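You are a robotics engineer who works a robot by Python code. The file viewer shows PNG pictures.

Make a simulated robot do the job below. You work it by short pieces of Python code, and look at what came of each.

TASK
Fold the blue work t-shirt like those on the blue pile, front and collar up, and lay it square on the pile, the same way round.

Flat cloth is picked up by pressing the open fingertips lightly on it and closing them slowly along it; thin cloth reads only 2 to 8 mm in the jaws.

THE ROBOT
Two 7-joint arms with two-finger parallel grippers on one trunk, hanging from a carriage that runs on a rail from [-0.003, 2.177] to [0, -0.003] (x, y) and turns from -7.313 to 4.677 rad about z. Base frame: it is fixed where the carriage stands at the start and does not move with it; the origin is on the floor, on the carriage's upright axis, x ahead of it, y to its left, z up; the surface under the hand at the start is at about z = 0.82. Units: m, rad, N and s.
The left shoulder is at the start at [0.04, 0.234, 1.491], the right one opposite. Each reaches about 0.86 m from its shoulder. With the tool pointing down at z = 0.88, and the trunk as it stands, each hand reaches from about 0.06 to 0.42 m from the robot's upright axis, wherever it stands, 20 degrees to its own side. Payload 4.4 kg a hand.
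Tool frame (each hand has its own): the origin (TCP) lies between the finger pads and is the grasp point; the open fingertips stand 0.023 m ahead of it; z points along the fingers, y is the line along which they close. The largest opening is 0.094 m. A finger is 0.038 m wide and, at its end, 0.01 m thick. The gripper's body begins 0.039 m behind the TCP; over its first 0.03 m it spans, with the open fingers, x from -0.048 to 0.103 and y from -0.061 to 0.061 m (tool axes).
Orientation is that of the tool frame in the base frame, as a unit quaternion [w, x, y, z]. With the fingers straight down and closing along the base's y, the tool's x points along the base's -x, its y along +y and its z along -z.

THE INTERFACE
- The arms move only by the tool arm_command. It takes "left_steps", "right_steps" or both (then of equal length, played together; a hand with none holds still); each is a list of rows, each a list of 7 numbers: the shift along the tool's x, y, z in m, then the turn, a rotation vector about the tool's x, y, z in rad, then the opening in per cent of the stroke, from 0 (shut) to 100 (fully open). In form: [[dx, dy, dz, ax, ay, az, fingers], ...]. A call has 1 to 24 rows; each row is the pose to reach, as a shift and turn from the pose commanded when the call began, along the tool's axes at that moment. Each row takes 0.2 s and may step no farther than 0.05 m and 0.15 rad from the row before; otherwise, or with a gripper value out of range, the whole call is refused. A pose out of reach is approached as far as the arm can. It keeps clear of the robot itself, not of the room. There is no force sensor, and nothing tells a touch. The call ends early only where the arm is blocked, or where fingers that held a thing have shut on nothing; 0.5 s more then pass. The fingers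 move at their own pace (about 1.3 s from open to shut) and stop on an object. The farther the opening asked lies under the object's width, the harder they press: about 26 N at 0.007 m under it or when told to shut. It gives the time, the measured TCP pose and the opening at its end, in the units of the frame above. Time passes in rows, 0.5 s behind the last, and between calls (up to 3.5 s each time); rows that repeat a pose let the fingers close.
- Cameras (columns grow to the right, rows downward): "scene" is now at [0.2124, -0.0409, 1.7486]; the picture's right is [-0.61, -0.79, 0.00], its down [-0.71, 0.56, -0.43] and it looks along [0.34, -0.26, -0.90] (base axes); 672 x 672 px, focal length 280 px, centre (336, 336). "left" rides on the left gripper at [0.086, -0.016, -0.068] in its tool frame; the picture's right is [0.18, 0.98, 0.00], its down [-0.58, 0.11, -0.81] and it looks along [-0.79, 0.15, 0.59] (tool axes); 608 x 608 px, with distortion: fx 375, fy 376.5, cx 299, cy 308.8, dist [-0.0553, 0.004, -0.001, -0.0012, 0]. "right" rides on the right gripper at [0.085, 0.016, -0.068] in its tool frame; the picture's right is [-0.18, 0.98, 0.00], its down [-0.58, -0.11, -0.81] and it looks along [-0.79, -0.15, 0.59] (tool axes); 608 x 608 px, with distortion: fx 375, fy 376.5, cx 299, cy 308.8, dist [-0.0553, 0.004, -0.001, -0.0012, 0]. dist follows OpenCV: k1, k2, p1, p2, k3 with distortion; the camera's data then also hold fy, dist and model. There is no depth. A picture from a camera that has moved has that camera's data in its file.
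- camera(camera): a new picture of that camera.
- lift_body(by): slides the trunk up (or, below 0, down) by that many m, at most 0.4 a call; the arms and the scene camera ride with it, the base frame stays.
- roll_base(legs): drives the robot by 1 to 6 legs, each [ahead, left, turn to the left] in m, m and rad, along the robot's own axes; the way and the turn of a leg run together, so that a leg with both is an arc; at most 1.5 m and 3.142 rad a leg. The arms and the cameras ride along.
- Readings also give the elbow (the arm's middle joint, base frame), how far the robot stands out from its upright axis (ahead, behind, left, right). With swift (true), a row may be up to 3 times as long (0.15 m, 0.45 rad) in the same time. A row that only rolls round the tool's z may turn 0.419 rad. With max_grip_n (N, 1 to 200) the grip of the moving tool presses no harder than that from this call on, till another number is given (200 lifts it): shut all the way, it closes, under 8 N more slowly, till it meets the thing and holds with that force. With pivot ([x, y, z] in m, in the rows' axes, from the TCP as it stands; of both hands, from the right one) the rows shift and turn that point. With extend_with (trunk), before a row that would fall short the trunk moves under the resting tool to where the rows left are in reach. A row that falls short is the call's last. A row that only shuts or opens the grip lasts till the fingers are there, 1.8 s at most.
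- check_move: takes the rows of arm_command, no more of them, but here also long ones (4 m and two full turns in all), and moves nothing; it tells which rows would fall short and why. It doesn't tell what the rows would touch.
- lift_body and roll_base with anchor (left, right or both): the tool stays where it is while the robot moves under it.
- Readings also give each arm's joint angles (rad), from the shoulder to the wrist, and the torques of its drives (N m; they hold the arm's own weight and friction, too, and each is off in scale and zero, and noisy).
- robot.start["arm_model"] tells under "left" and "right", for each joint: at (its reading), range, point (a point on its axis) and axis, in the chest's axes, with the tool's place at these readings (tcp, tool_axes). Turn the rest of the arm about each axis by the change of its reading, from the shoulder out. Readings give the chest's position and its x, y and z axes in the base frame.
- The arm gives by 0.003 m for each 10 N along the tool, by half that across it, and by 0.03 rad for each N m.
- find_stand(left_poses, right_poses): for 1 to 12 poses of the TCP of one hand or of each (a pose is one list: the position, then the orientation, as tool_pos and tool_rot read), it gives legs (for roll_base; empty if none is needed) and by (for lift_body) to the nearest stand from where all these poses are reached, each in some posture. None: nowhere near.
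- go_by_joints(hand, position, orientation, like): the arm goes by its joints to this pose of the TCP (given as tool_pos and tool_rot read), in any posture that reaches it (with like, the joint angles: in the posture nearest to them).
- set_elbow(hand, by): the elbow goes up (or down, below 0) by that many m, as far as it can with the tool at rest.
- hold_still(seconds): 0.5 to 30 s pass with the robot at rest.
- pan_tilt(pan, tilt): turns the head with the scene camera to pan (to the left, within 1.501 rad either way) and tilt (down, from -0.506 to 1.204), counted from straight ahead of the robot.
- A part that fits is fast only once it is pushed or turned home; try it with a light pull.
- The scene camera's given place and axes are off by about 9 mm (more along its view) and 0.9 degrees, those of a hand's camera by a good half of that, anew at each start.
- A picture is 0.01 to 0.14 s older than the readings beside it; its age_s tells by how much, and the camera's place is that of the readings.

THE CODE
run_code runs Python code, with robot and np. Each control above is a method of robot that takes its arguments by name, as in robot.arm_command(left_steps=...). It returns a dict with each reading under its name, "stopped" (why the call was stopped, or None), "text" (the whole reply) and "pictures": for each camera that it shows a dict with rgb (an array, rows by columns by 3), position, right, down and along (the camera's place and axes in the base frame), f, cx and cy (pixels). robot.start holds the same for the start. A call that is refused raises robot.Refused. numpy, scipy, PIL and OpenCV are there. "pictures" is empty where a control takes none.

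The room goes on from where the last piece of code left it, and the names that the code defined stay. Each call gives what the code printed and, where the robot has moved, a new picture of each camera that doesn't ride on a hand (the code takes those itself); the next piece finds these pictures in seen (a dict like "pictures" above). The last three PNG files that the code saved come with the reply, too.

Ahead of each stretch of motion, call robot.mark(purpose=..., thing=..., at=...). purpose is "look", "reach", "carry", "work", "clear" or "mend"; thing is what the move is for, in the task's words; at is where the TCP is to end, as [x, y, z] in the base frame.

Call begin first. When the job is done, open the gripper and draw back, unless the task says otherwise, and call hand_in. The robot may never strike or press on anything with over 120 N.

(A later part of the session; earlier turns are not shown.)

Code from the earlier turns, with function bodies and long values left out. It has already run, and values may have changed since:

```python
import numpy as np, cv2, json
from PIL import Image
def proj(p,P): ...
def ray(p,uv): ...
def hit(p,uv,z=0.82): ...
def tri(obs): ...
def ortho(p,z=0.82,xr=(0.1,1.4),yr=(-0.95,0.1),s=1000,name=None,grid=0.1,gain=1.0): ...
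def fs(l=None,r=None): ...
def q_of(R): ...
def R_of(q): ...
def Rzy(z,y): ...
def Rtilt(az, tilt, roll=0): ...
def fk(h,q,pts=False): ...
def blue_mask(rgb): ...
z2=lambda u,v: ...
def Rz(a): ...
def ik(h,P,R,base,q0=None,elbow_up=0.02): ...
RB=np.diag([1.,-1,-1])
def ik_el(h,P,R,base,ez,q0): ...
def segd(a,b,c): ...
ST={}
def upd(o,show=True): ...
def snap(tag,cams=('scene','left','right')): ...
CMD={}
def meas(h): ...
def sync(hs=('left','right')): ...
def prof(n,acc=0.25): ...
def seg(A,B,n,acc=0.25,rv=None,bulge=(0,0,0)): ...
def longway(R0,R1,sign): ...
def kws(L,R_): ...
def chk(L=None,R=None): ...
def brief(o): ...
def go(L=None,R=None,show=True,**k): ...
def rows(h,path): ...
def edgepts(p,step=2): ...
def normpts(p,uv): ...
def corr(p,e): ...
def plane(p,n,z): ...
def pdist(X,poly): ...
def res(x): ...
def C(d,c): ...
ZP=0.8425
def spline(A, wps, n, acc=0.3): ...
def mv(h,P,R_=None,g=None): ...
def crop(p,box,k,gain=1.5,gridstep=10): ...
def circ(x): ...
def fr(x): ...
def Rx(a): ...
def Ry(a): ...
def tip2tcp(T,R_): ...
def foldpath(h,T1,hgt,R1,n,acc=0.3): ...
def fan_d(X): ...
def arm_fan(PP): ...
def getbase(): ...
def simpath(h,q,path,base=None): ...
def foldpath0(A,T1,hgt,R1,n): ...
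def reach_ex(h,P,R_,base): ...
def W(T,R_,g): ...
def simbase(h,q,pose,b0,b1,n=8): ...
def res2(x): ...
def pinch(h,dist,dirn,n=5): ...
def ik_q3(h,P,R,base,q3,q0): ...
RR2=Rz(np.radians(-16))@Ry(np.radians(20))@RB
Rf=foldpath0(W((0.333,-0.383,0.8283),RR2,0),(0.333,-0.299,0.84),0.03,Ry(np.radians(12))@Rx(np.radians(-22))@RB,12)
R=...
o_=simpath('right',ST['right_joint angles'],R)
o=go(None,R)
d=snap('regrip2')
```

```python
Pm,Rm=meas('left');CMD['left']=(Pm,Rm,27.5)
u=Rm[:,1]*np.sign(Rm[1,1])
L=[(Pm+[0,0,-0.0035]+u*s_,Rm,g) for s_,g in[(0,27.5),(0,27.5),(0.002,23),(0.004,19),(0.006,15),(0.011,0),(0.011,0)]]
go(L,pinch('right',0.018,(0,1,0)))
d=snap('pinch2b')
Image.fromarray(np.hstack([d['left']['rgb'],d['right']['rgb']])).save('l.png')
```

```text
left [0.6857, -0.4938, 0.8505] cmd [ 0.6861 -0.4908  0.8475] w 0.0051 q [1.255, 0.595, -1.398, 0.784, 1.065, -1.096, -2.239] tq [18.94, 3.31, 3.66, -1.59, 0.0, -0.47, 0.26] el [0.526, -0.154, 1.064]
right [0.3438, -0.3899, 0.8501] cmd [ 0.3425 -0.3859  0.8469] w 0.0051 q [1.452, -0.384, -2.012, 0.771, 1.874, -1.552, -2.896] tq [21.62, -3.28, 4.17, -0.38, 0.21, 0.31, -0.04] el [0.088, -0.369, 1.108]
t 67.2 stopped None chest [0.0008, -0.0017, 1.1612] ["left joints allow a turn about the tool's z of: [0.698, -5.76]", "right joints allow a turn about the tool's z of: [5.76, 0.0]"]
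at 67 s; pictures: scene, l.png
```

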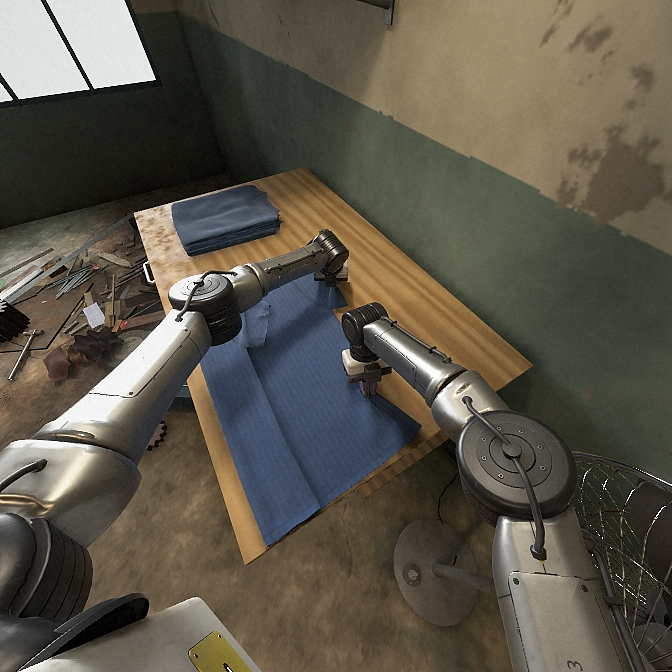

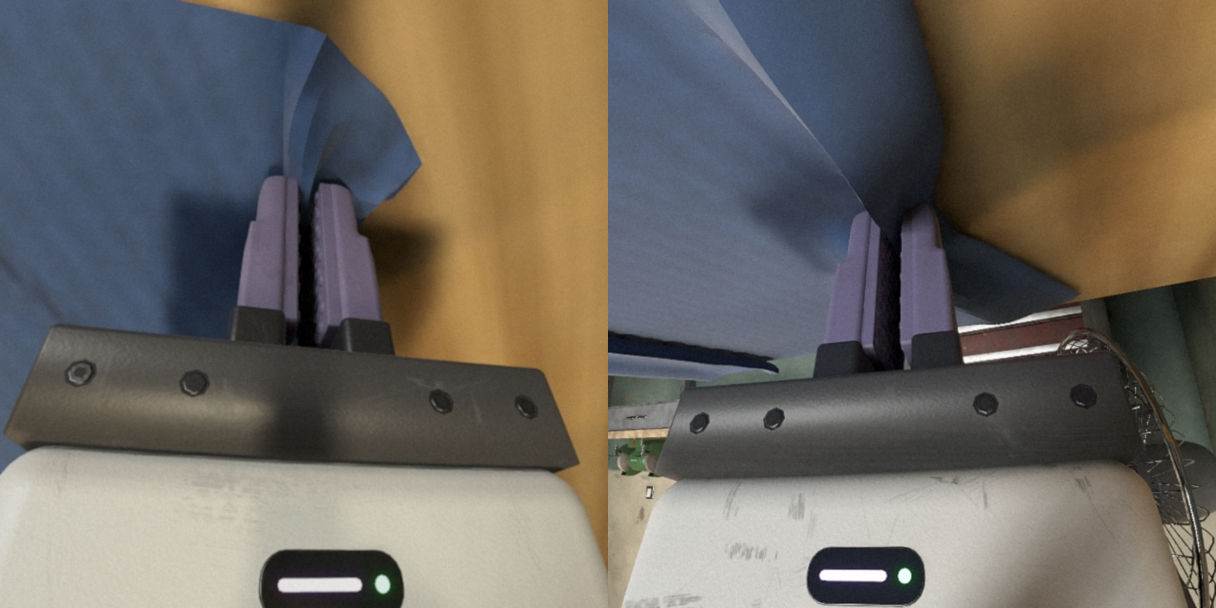

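```python
L=foldpath('left',(0.694,-0.206,0.85),0.125,Rz(np.radians(22))@Rx(np.radians(-25))@Ry(np.radians(-8))@RB,18)
R=foldpath('right',(0.336,-0.296,0.842),0.032,Rz(np.radians(-5))@Ry(np.radians(17))@Rx(np.radians(-25))@RB,18)
o_=simpath('right',ST['right_joint angles'],R);cl=min(arm_fan(x[2]) for x in o_);print(cl,np.round(o_[-1][0],2),np.round(o_[-1][2][3],2))
o=chk(L,R)
def views(tag,z=0.826,xr=(0.05,1.15),yr=(-0.75,0.25)):
    global d
    d=snap(tag)
    ortho(C(d,'scene'),z=z,xr=xr,yr=yr,name='s.png',gain=1.3)
    Image.fromarray(np.hstack([d['left']['rgb'],d['right']['rgb']])).save('l.png')
if 'short' not in o['text'] and cl>0.08:
    robot.mark(purpose="work",thing="blue work t-shirt (fold the far side in)",at=[0.694,-0.20,0.87])
    go(L,R);views('fold2')
```

```text
0.09315621015542724 [ 1.06 -0.38 -1.51  1.21  0.76 -1.99 -2.77] [ 0.08 -0.35  1.03]
CHECK every row is in reach
left [0.6868, -0.1982, 0.8698] cmd [ 0.6874 -0.1983  0.8706] w 0.0045 q [0.995, 1.491, -1.379, 1.826, 1.07, -0.867, -1.031] tq [10.28, 9.94, 8.21, -1.87, -0.23, -0.03, 0.27] el [0.592, 0.158, 1.133]
right [0.3422, -0.2866, 0.8614] cmd [ 0.3429 -0.2868  0.8619] w 0.0048 q [1.197, -0.408, -1.669, 1.18, 0.993, -1.958, -2.702] tq [22.91, -4.39, 7.05, 3.82, -0.45, -0.49, -0.15] el [0.088, -0.341, 1.037]
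t 71.4 stopped None chest [0.0, -0.0003, 1.1611] ["left joints allow a turn about the tool's z of: [1.92, -4.014]", "right joints allow a turn about the tool's z of: [5.76, -0.175]"]
at 71 s; pictures: scene, s.png, l.png
```

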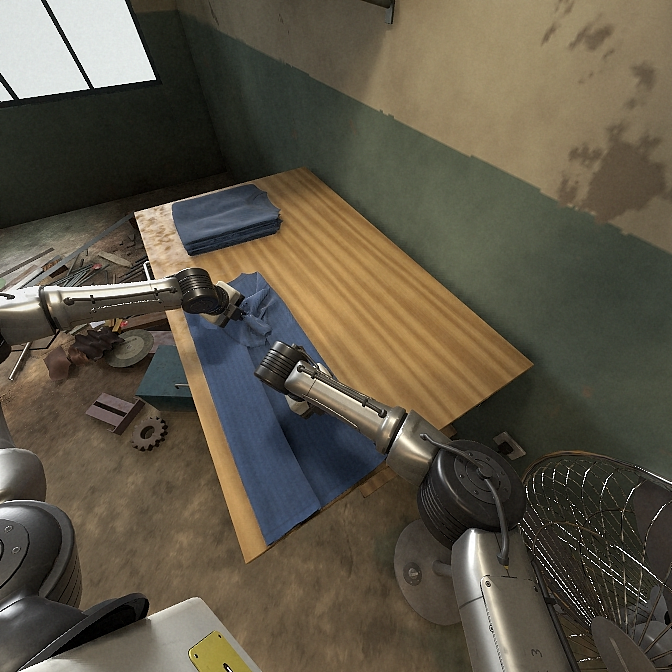

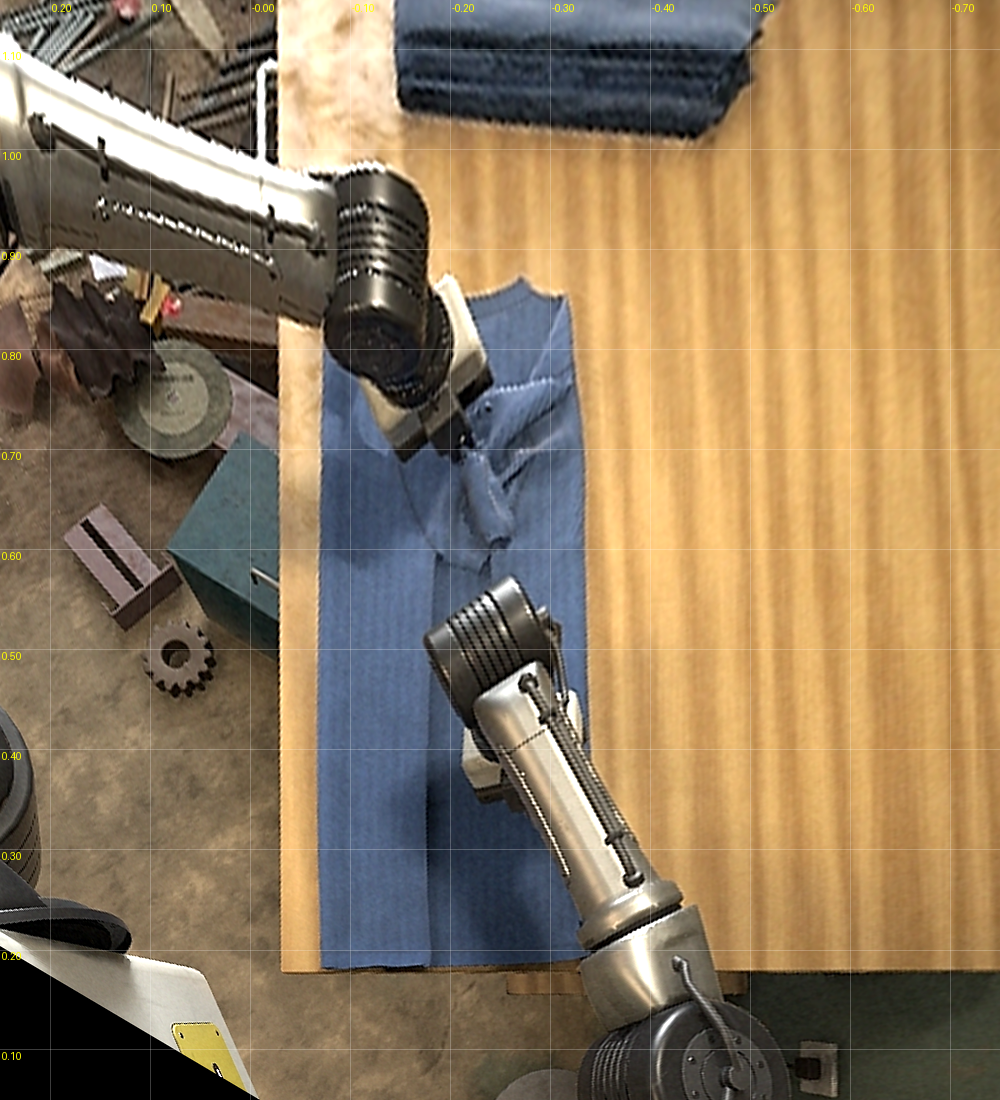

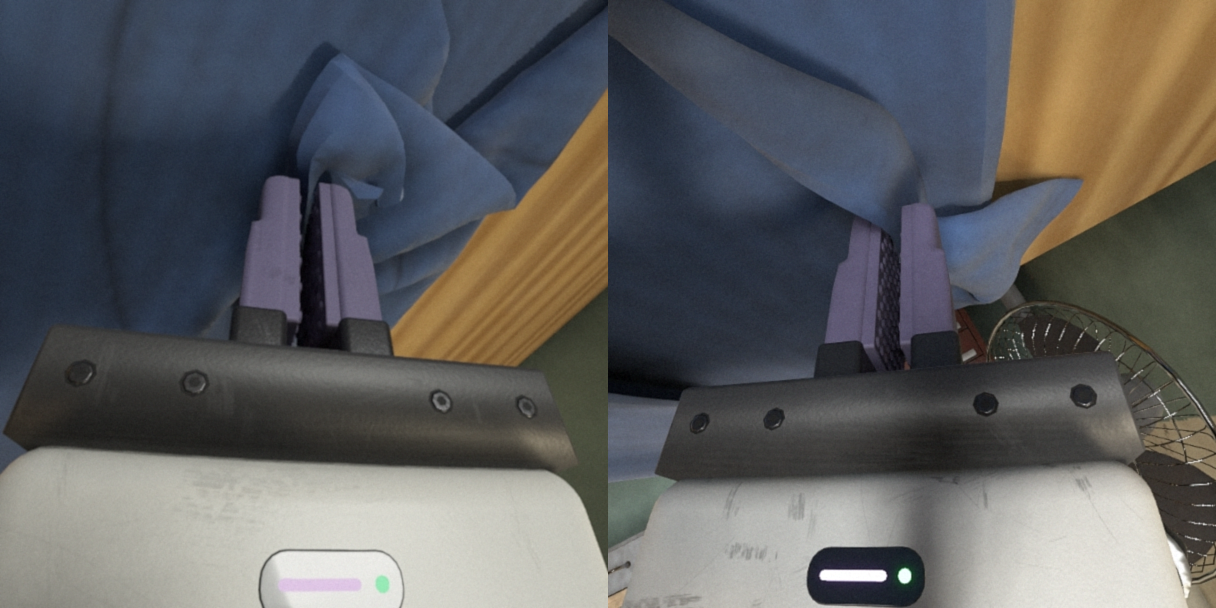

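```python
RLr=Rz(np.radians(20))@Rx(np.radians(-10))@Ry(np.radians(-5))@RB
RRr=Rz(np.radians(-5))@Ry(np.radians(14))@Rx(np.radians(-12))@RB
L=[mv('left',CMD['left'][0],None,16)]*3;R=[mv('right',CMD['right'][0],None,16)]*3
L+=spline(L[-1],[W((0.688,-0.18,0.845),RLr,16),W((0.672,-0.115,0.841),RLr,16),W((0.66,-0.10,0.88),RLr,16),W((0.57,-0.15,0.93),RB,14)],19,0.2)
R+=spline(R[-1],[W((0.336,-0.275,0.836),RRr,16),W((0.336,-0.222,0.834),RRr,16),W((0.36,-0.22,0.88),Rz(np.radians(-10))@Ry(np.radians(8))@RB,20),W((0.42,-0.33,1.02),Rz(np.radians(-25))@Ry(np.radians(-8))@RB,35),W((0.42,-0.46,1.17),Rz(np.radians(-35))@Ry(np.radians(-25))@RB,48)],19,0.15)
o_=simpath('right',ST['right_joint angles'],R);cl=min(arm_fan(x[2]) for x in o_);print([round(float(arm_fan(x[2])),3) for x in o_],np.round(o_[-1][0],2),np.round(o_[-1][2][3],2))
o=chk(L,R)
```

```text
[0.102, 0.096, 0.102, 0.096, 0.098, 0.093, 0.1, 0.104, 0.094, 0.094, 0.095, 0.101, 0.104, 0.101, 0.097, 0.091, 0.088, 0.088, 0.089, 0.091, 0.094, 0.095] [ 1.78 -0.22 -1.31  0.98  1.35 -1.52 -2.49] [ 0.04 -0.41  1.24]
CHECK right hand would fall short: row 8 (row 8: joint 2 at its end (1 is at the shoulder); short by 0.008 m and 0.0 rad; another posture of the arm reaches the last pose; with extend_with the robot looks for a place from which the rows are in reach)
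at 72 s; pictures: scene
```

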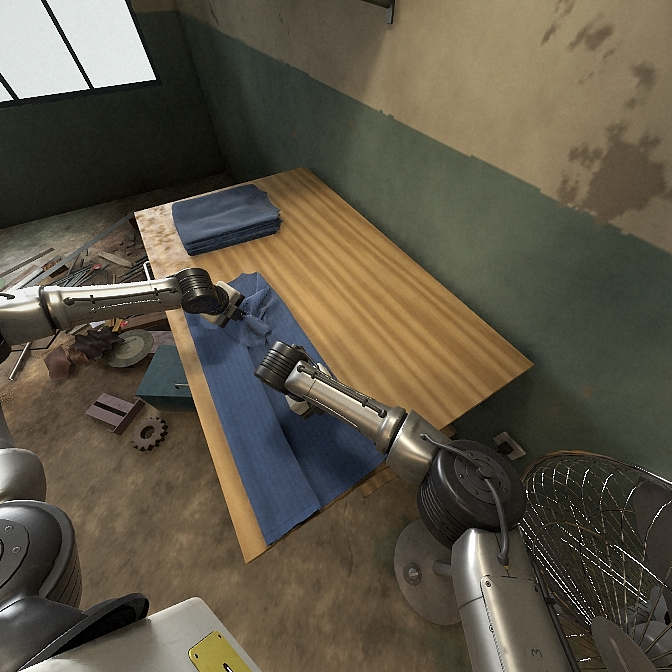

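```python
L=[mv('left',CMD['left'][0],None,16)]*3;R=[mv('right',CMD['right'][0],None,16)]*3
L+=spline(L[-1],[W((0.688,-0.18,0.845),RLr,16),W((0.672,-0.115,0.841),RLr,16),W((0.668,-0.10,0.855),RLr,16)],8,0.2)
R+=spline(R[-1],[W((0.334,-0.275,0.8355),Rz(np.radians(-5))@Ry(np.radians(14))@Rx(np.radians(-15))@RB,16),W((0.33,-0.228,0.8335),Rz(np.radians(-8))@Ry(np.radians(10))@Rx(np.radians(2))@RB,16),W((0.335,-0.222,0.85),Rz(np.radians(-10))@Ry(np.radians(8))@Rx(np.radians(4))@RB,16)],8,0.2)
L+=spline(L[-1],[W((0.65,-0.10,0.89),RLr,16),W((0.55,-0.16,0.92),RB,14)],13,0.2)
R+=spline(R[-1],[W((0.385,-0.30,1.0),Rz(np.radians(-25))@Ry(np.radians(-3))@RB,35),W((0.44,-0.45,1.17),Rz(np.radians(-35))@Ry(np.radians(-22))@RB,48)],13,0.15)
o_=simpath('right',ST['right_joint angles'],R);cl=min(arm_fan(x[2]) for x in o_);print([round(float(arm_fan(x[2])),3) for x in o_],np.round(o_[-1][0],2),np.round(o_[-1][2][3],2))
o=chk(L,R)
if 'short' not in o['text'] and cl>0.08:
    robot.mark(purpose="clear",thing="blue work t-shirt (far side fold)",at=[0.55,-0.16,0.94])
    go(L,R);views('rel2')
```

```text
[0.102, 0.096, 0.102, 0.096, 0.098, 0.093, 0.088, 0.086, 0.084, 0.082, 0.082, 0.082, 0.081, 0.08, 0.081, 0.083, 0.085, 0.089, 0.095, 0.099, 0.104, 0.113, 0.121, 0.124] [ 1.66 -0.38 -0.99  0.8   1.02 -1.69 -2.62] [ 0.09 -0.37  1.21]
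CHECK every row is in reach
left [0.5501, -0.1597, 0.9427] cmd [ 0.55  -0.16   0.943] w 0.0125 q [1.037, 1.51, -1.194, 2.15, 1.457, -1.459, -1.342] tq [9.12, 8.32, 7.5, -1.7, 0.19, -0.2, 0.27] el [0.591, 0.162, 1.145]
right [0.4334, -0.4462, 1.1908] cmd [ 0.4329 -0.4451  1.1913] w 0.0442 q [1.763, -0.339, -1.218, 0.782, 1.29, -1.583, -2.583] tq [28.51, 1.72, 6.39, 2.02, -0.52, 0.68, -0.07] el [0.076, -0.377, 1.238]
t 81.8 stopped None chest [0.0001, -0.0002, 1.1615] ["left joints allow a turn about the tool's z of: [1.571, -4.363]", "right joints allow a turn about the tool's z of: [5.585, -0.349]"]
at 82 s; pictures: scene, s.png, l.png
```

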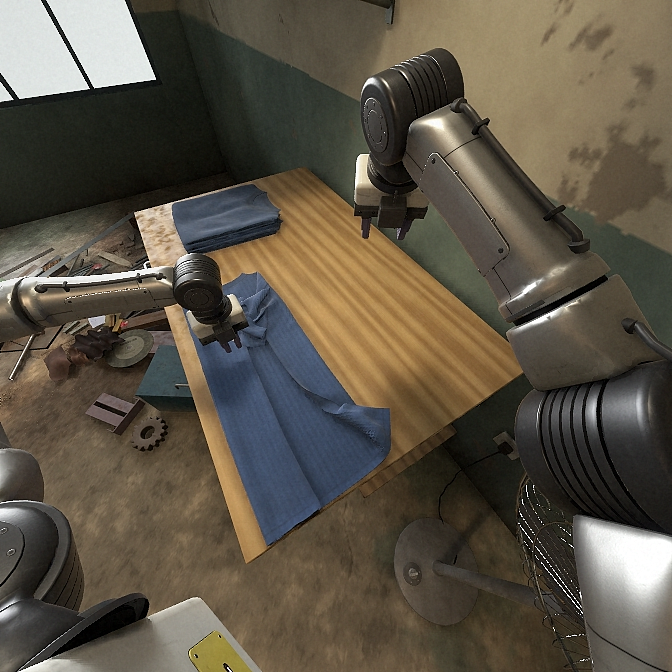

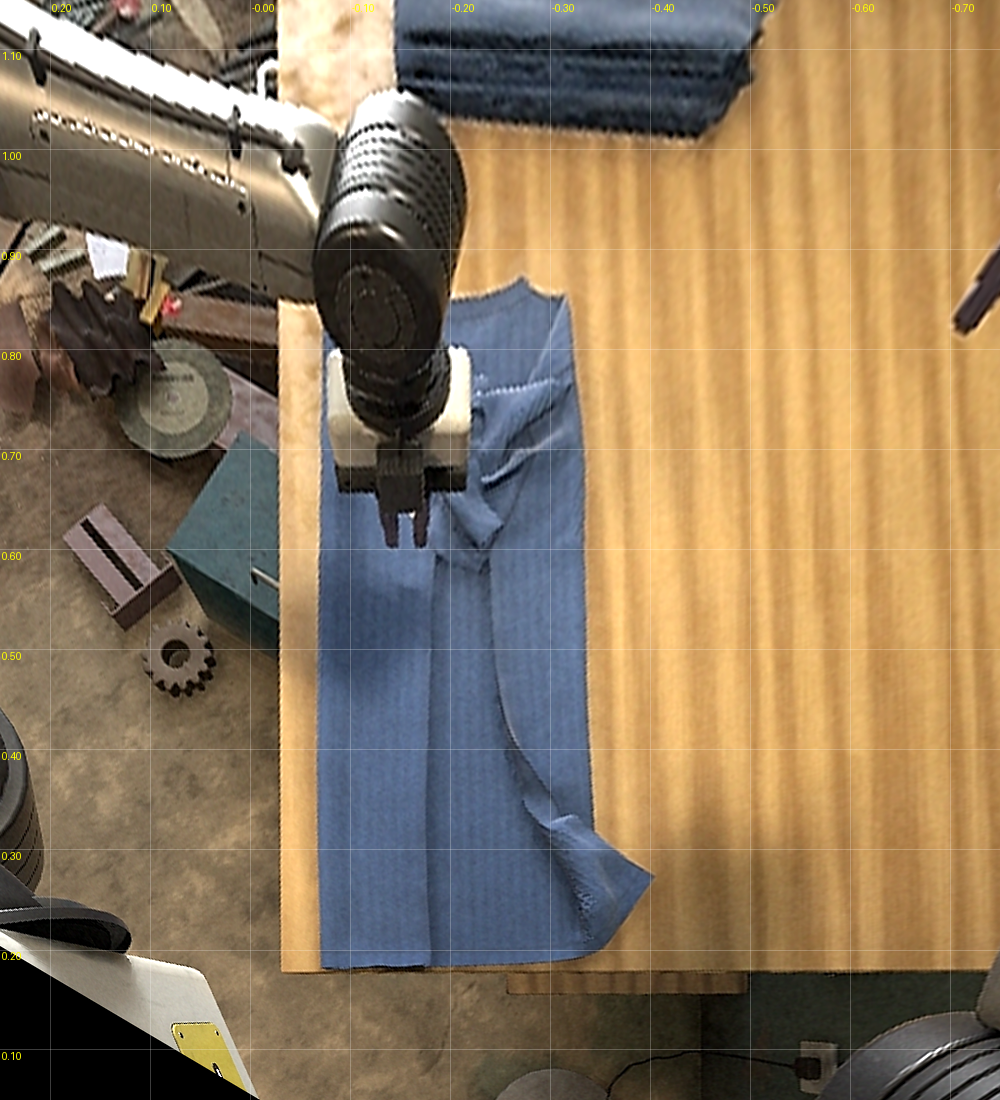

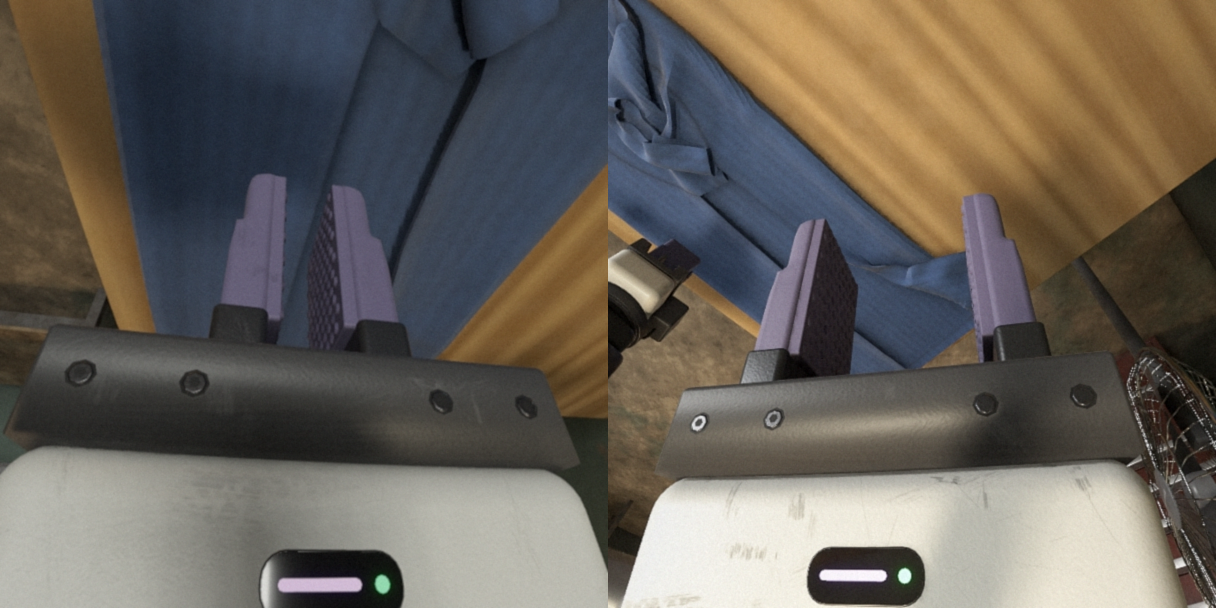

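```python
crop(d['scene'],(290,370,410,480),9,2.0).save('s.png')
crop(d['right'],(0,0,200,220),5,1.8,20).save('l.png')
crop(d['right'],(220,210,420,360),5,1.8,20).save('r.png')
```

```text
at 82 s; pictures: s.png, l.png, r.png
```

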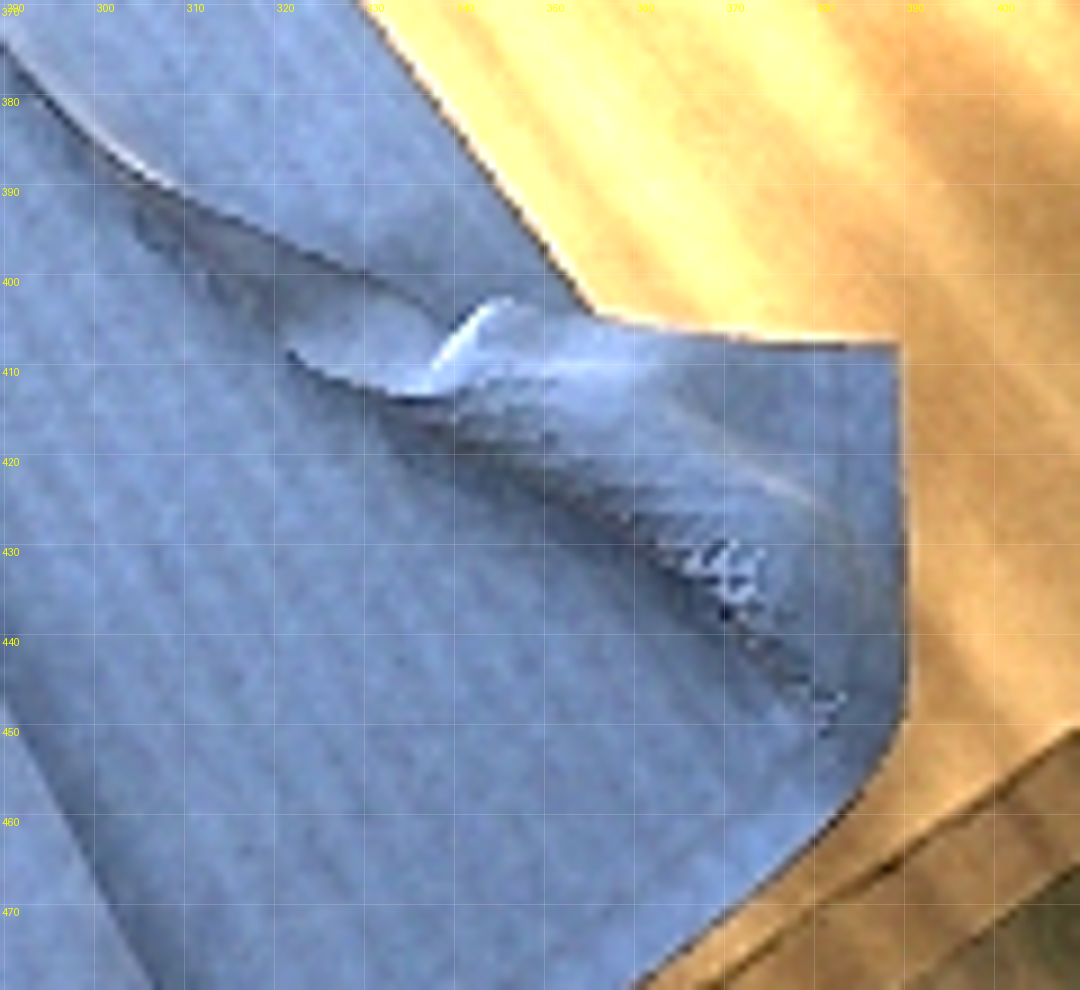

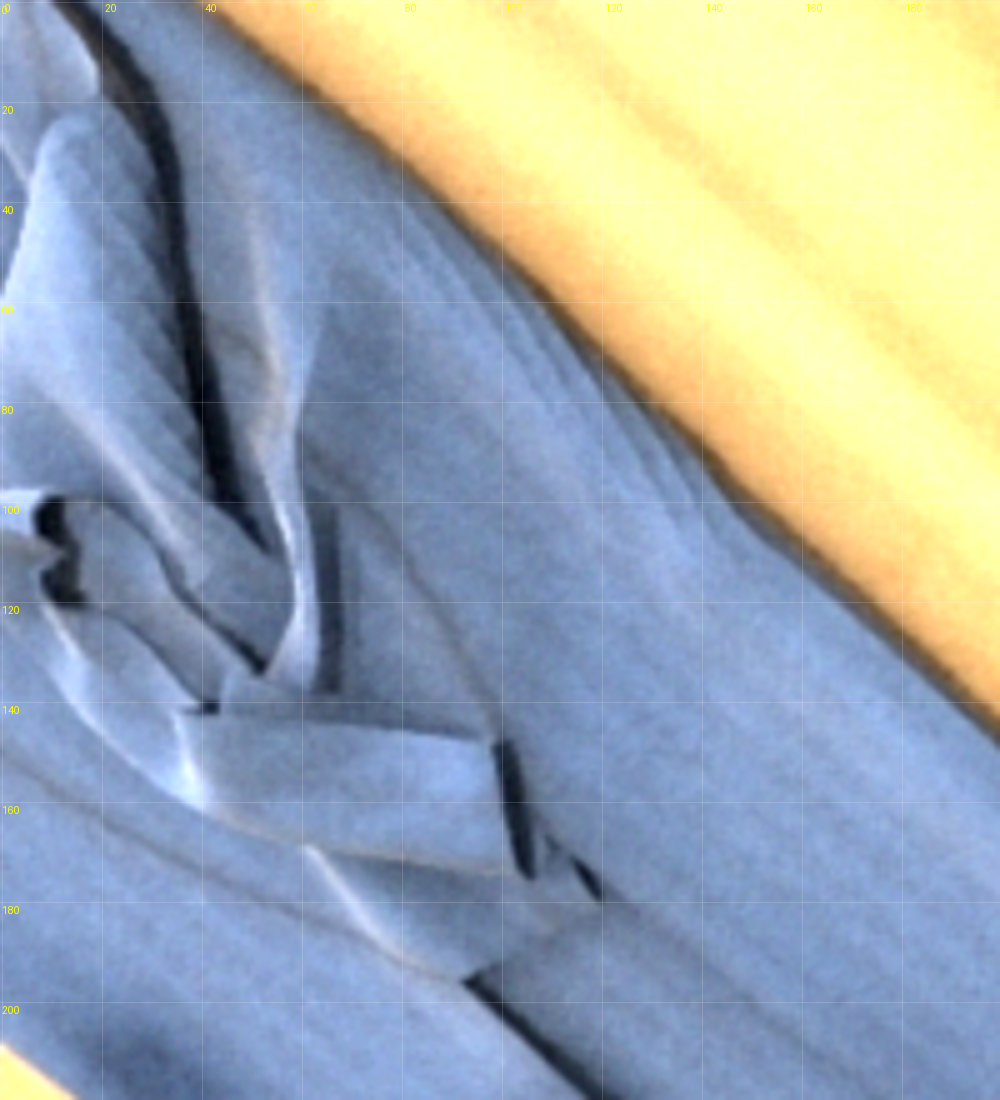

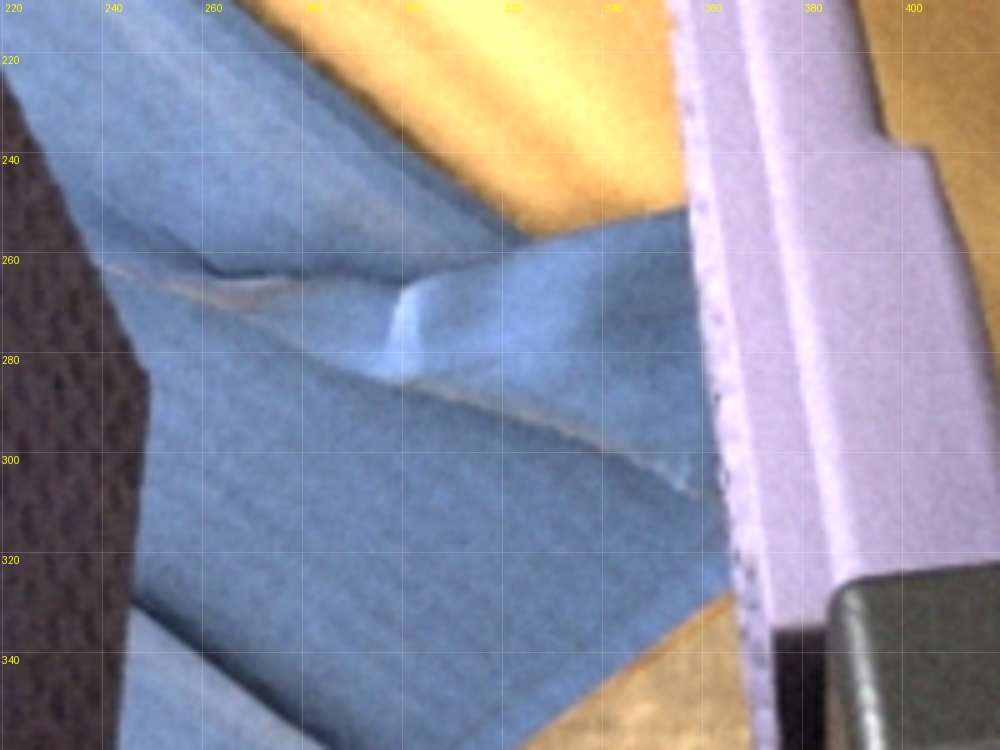

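```python
print(tri([(C(d,'scene'),(345,403)),(C(d,'right'),(303,266))]))
RLh=Rz(np.radians(20))@RB
L=spline(CMD['left'],[W((0.42,-0.30,0.925),Rz(np.radians(10))@RB,14),W((0.31,-0.41,0.895),RLh,14)],12)
o=chk(L,None)
o_=simpath('left',ST['left_joint angles'],L);print(np.round(o_[-1][0],2),np.round(o_[-1][2][3],2))
if 'short' not in o['text']:
    robot.mark(purpose="reach",thing="blue work t-shirt (standing hem corner)",at=[0.31,-0.41,0.86])
    go(L,None);views('hemhover')
    crop(d['scene'],(170,260,310,380),8,2.0).save('r.png')
```

```text
(array([ 0.33062308, -0.32036118,  0.84058002]), [array([-0.6, -0.2]), array([ 1.1, -0. ])])
CHECK every row is in reach
[ 1.17  0.56 -1.27  1.82  1.26 -1.73 -0.45] [ 0.51 -0.16  1.04]
left [0.3099, -0.4099, 0.9172] cmd [ 0.31  -0.41   0.918] w 0.0125 q [1.199, 0.564, -1.311, 1.819, 1.281, -1.693, -0.443] tq [20.79, 0.82, 8.14, 0.31, 0.06, -0.18, 0.23] el [0.517, -0.158, 1.047]
right [0.4335, -0.4458, 1.1905] cmd [ 0.4329 -0.4451  1.1913] w 0.0442 q [1.765, -0.339, -1.216, 0.782, 1.29, -1.583, -2.583] tq [27.97, 2.2, 6.28, 2.09, -0.4, 0.52, -0.02] el [0.076, -0.376, 1.237]
t 84.6 stopped None chest [0.0001, -0.0003, 1.1605] ["left joints allow a turn about the tool's z of: [2.618, -3.491]"]
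at 85 s; pictures: scene, s.png, l.png, r.png
```

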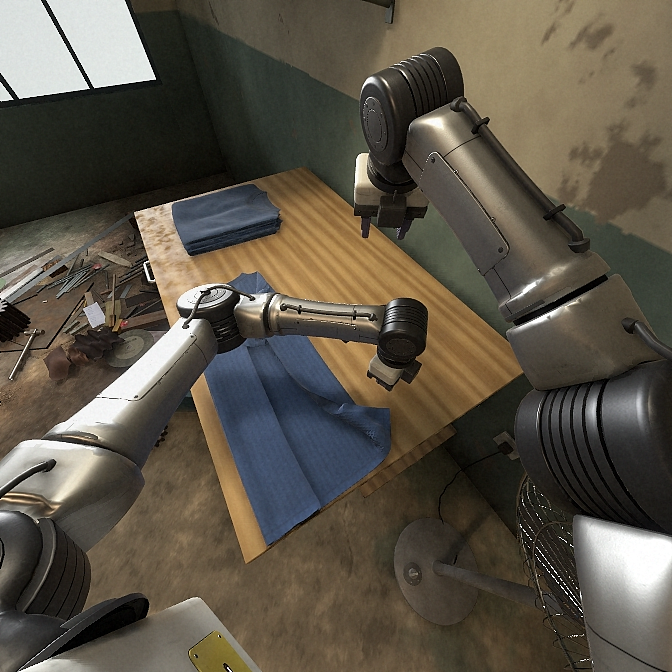

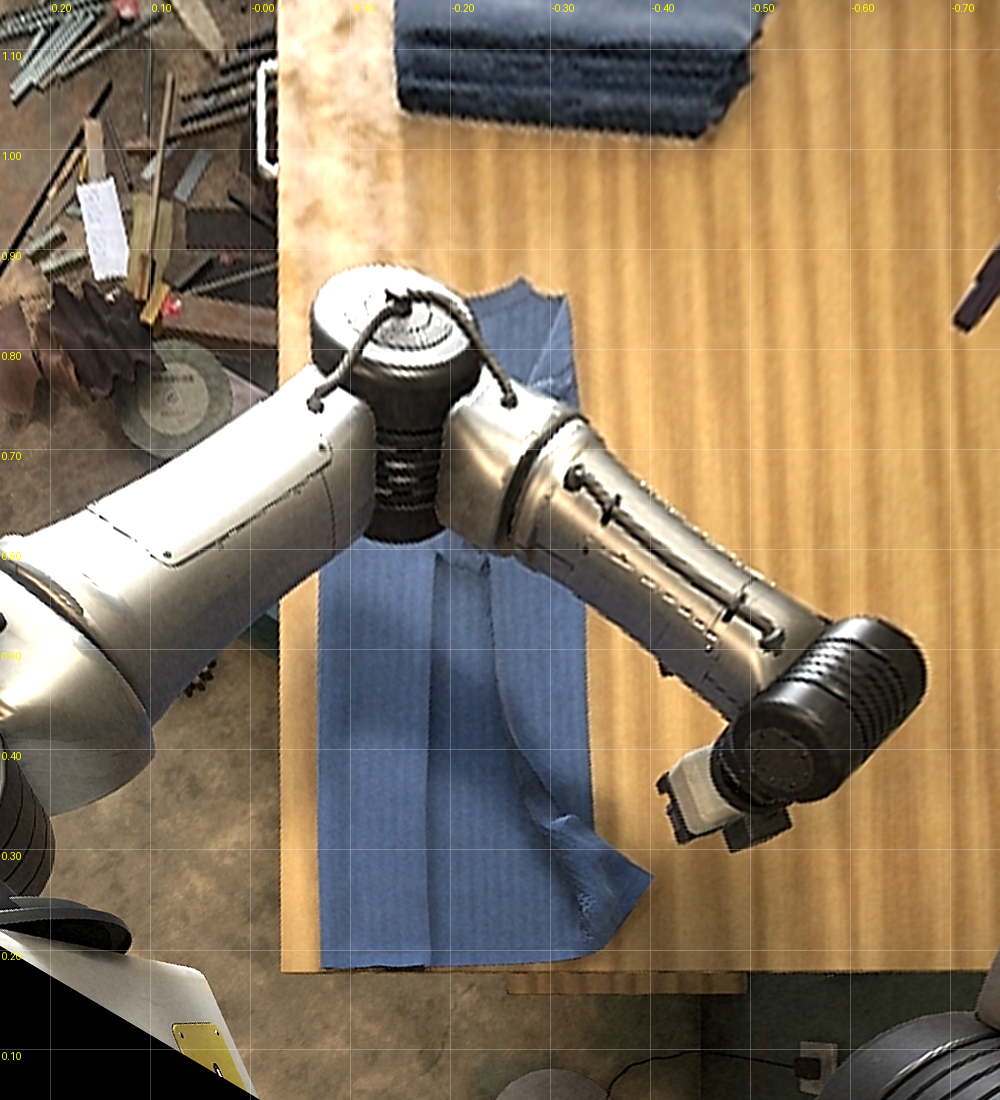

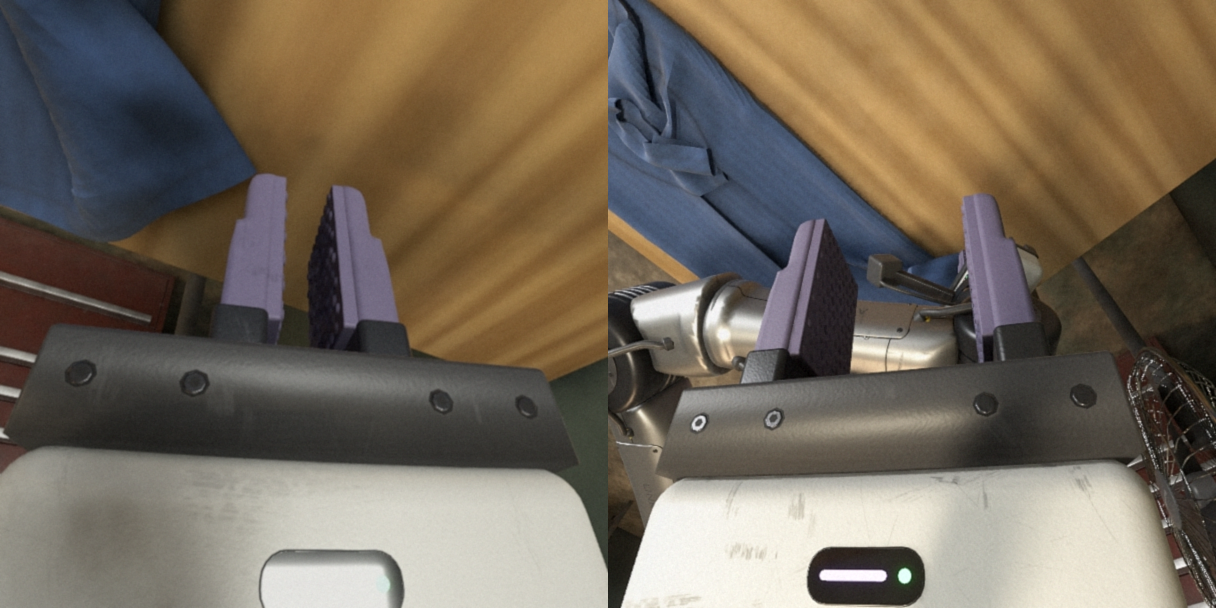

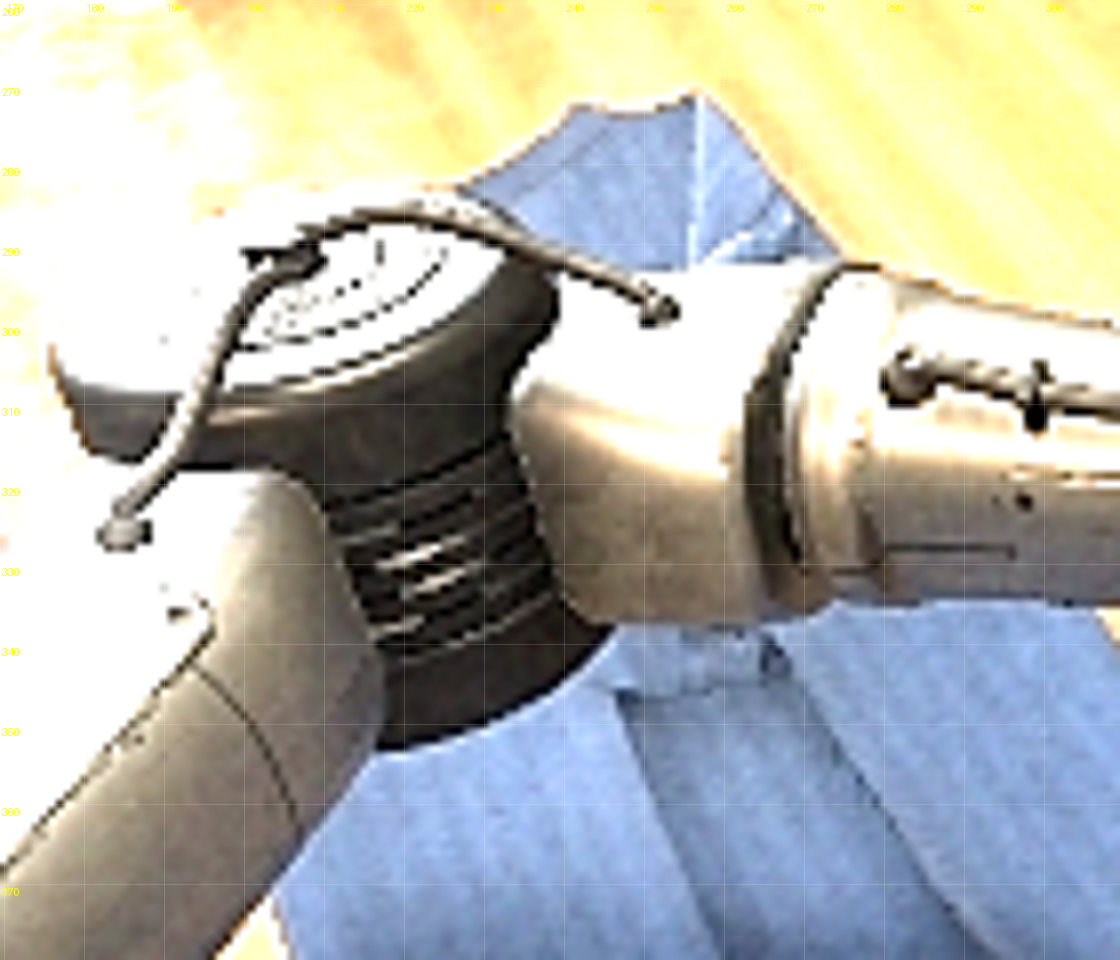

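```python
print(tri([(C(d,'scene'),(388.5,408)),(C(d,'left'),(258,176))]))
print(tri([(C(d,'scene'),(389.5,448)),(C(d,'left'),(135,232))]))
ortho(C(d,'left'),z=0.83,xr=(0.1,0.45),yr=(-0.5,-0.2),s=2500,gain=1.8,grid=0.05,name='l.png')
ortho(C(d,'scene'),z=0.83,xr=(0.1,0.45),yr=(-0.5,-0.2),s=2500,gain=1.8,grid=0.05,name='s.png')
```

```text
(array([ 0.27478878, -0.40395031,  0.82249053]), [array([ 0.2, -0.1]), array([-0.6, -0.6])])
(array([ 0.203898  , -0.35587043,  0.82112113]), [array([ 1.1, -0.4]), array([-3.4, -2.7])])
at 85 s; pictures: l.png, s.png
```

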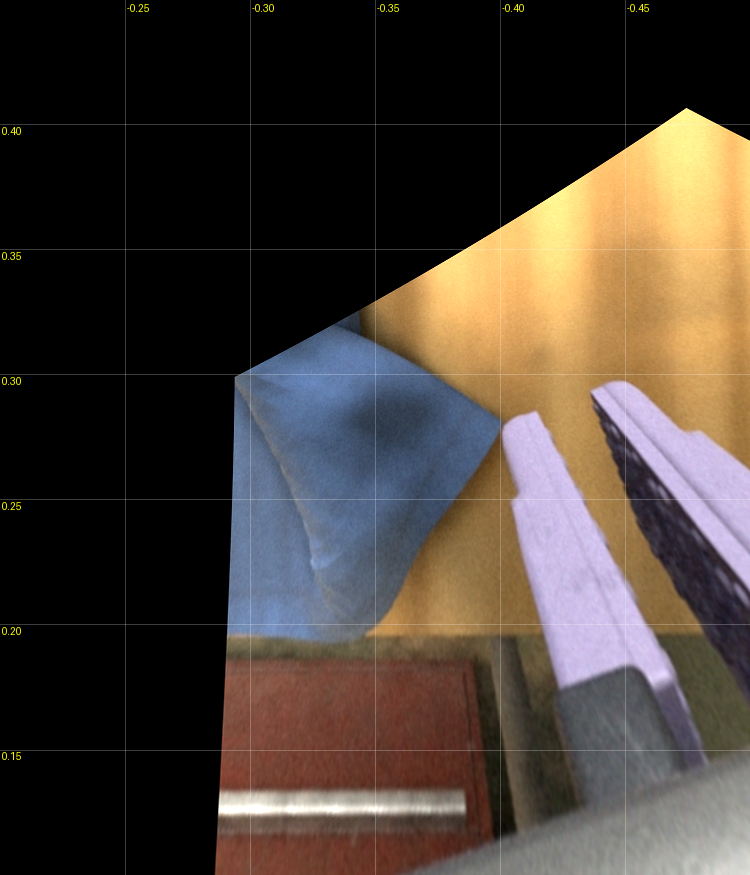

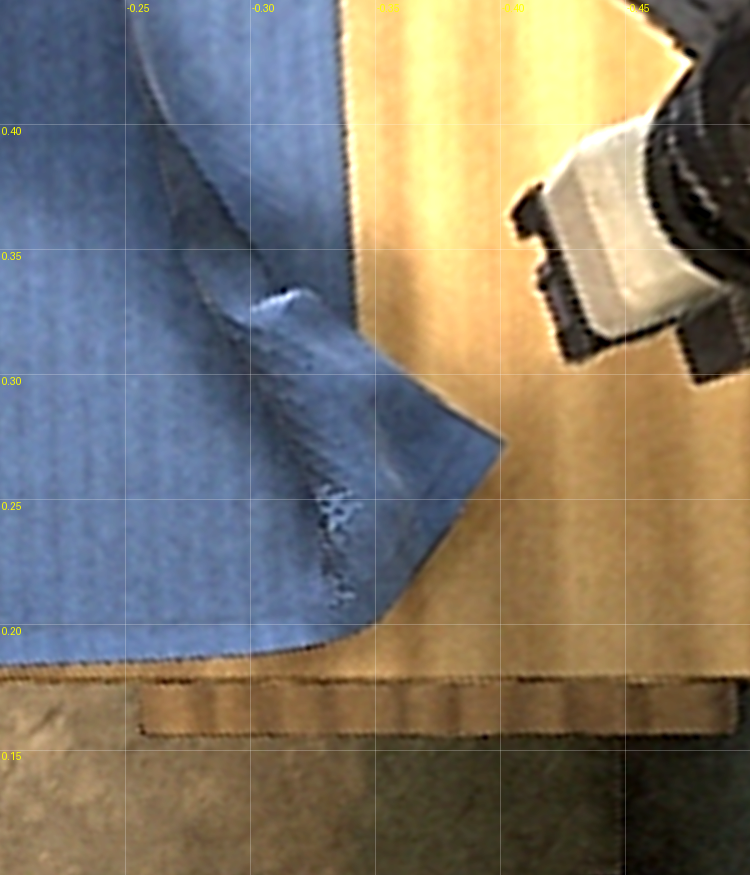

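```python
RLc=Rz(np.radians(12))@RB
robot.mark(purpose="mend",thing="blue work t-shirt (far hem corner)",at=[0.266,-0.362,0.845])
L=spline(CMD['left'],[W((0.272,-0.377,0.855),RLc,39),(np.array([0.2695,-0.3745,ZP]),RLc,39)],8)
go(L,None,False)
go(pinch('left',0.013,(0,1,0),4),None);views('pinch3')
```

```text
left [0.2667, -0.363, 0.8453] cmd [ 0.2668 -0.3618  0.8425] w 0.0019 q [1.07, 0.564, -1.407, 1.946, 1.133, -1.613, -0.443] tq [15.6, 1.58, 5.18, 0.05, 0.32, -0.47, 0.22] el [0.509, -0.142, 1.005]
right [0.4336, -0.4465, 1.1908] cmd [ 0.4329 -0.4451  1.1913] w 0.0442 q [1.765, -0.339, -1.216, 0.782, 1.29, -1.583, -2.583] tq [28.31, 1.83, 6.09, 1.64, -0.34, 0.53, -0.04] el [0.076, -0.377, 1.237]
t 88.1 stopped None chest [0.0002, -0.0008, 1.1605] ["left joints allow a turn about the tool's z of: [2.618, -3.665]"]
at 88 s; pictures: scene, s.png, l.png
```

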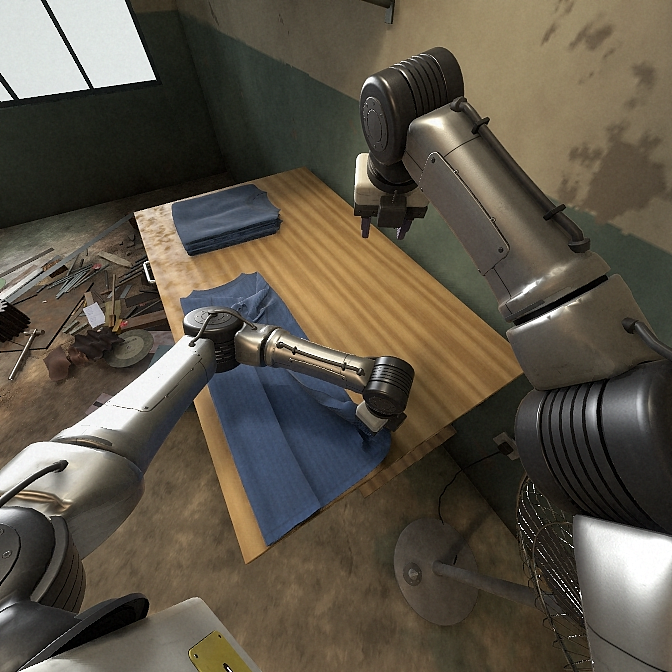

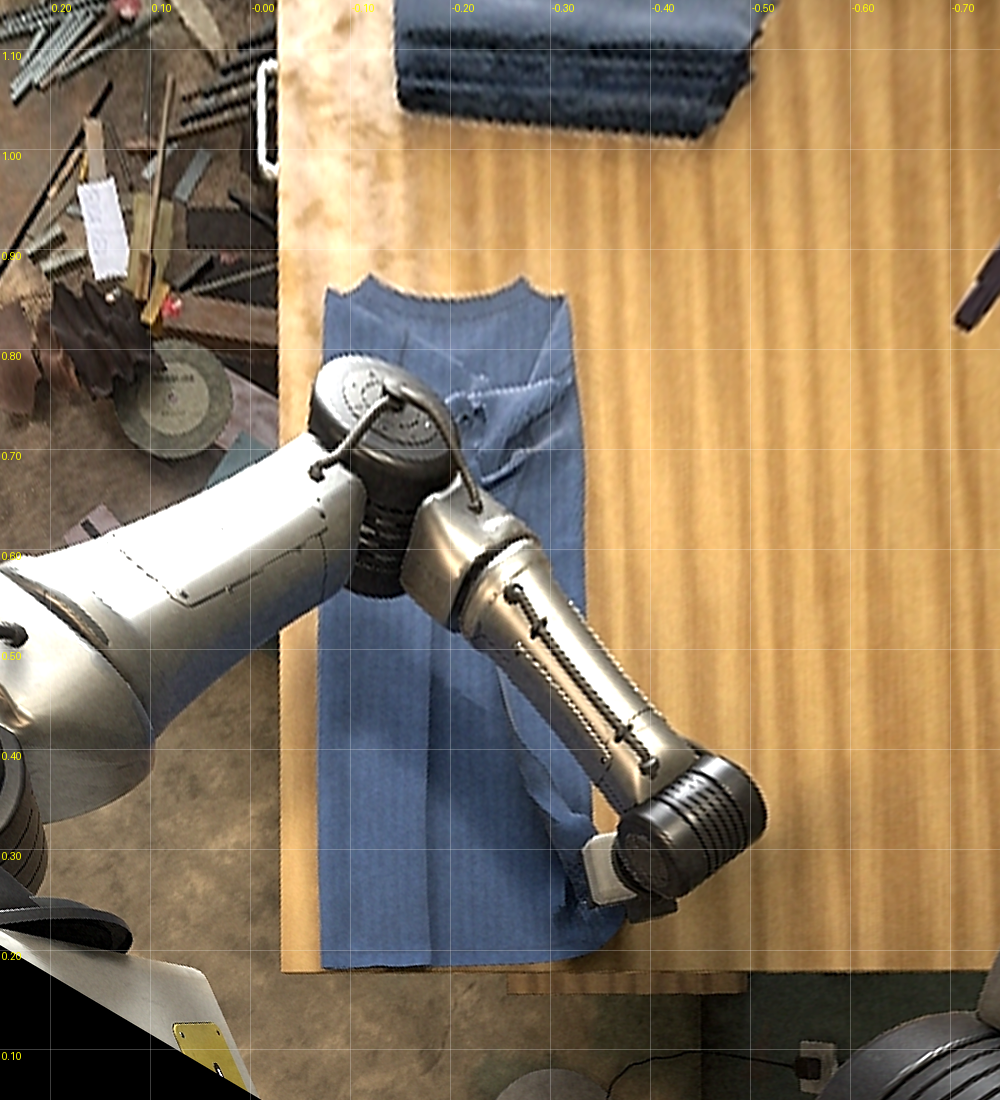

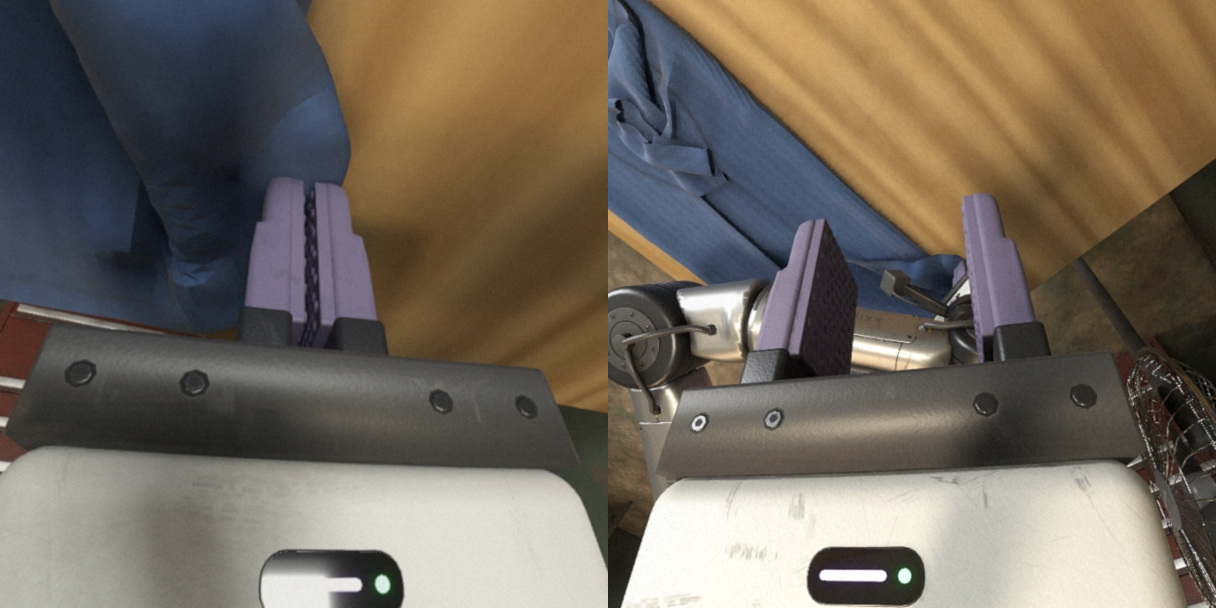

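```python
Lf=foldpath('left',(0.224,-0.288,0.840),0.04,Rz(np.radians(42))@Rx(np.radians(-15))@RB,12)
go(Lf[:6],None);views('lift3')
```

```text
left [0.2432, -0.322, 0.892] cmd [ 0.2437 -0.3224  0.8925] w 0.0 q [1.086, 0.572, -1.386, 2.19, 1.054, -1.752, 0.012] tq [16.9, 0.44, 6.39, -0.41, -0.09, -0.42, 0.37] el [0.512, -0.142, 1.013]
right [0.4333, -0.4459, 1.1905] cmd [ 0.4329 -0.4451  1.1913] w 0.0442 q [1.761, -0.337, -1.218, 0.785, 1.288, -1.583, -2.58] tq [28.36, 1.9, 6.02, 1.83, -0.43, 0.59, -0.01] el [0.076, -0.377, 1.238]
t 90.0 stopped None chest [-0.0001, -0.0002, 1.1622] ["left joints allow a turn about the tool's z of: [3.142, -3.142]"]
at 90 s; pictures: scene, s.png, l.png
```

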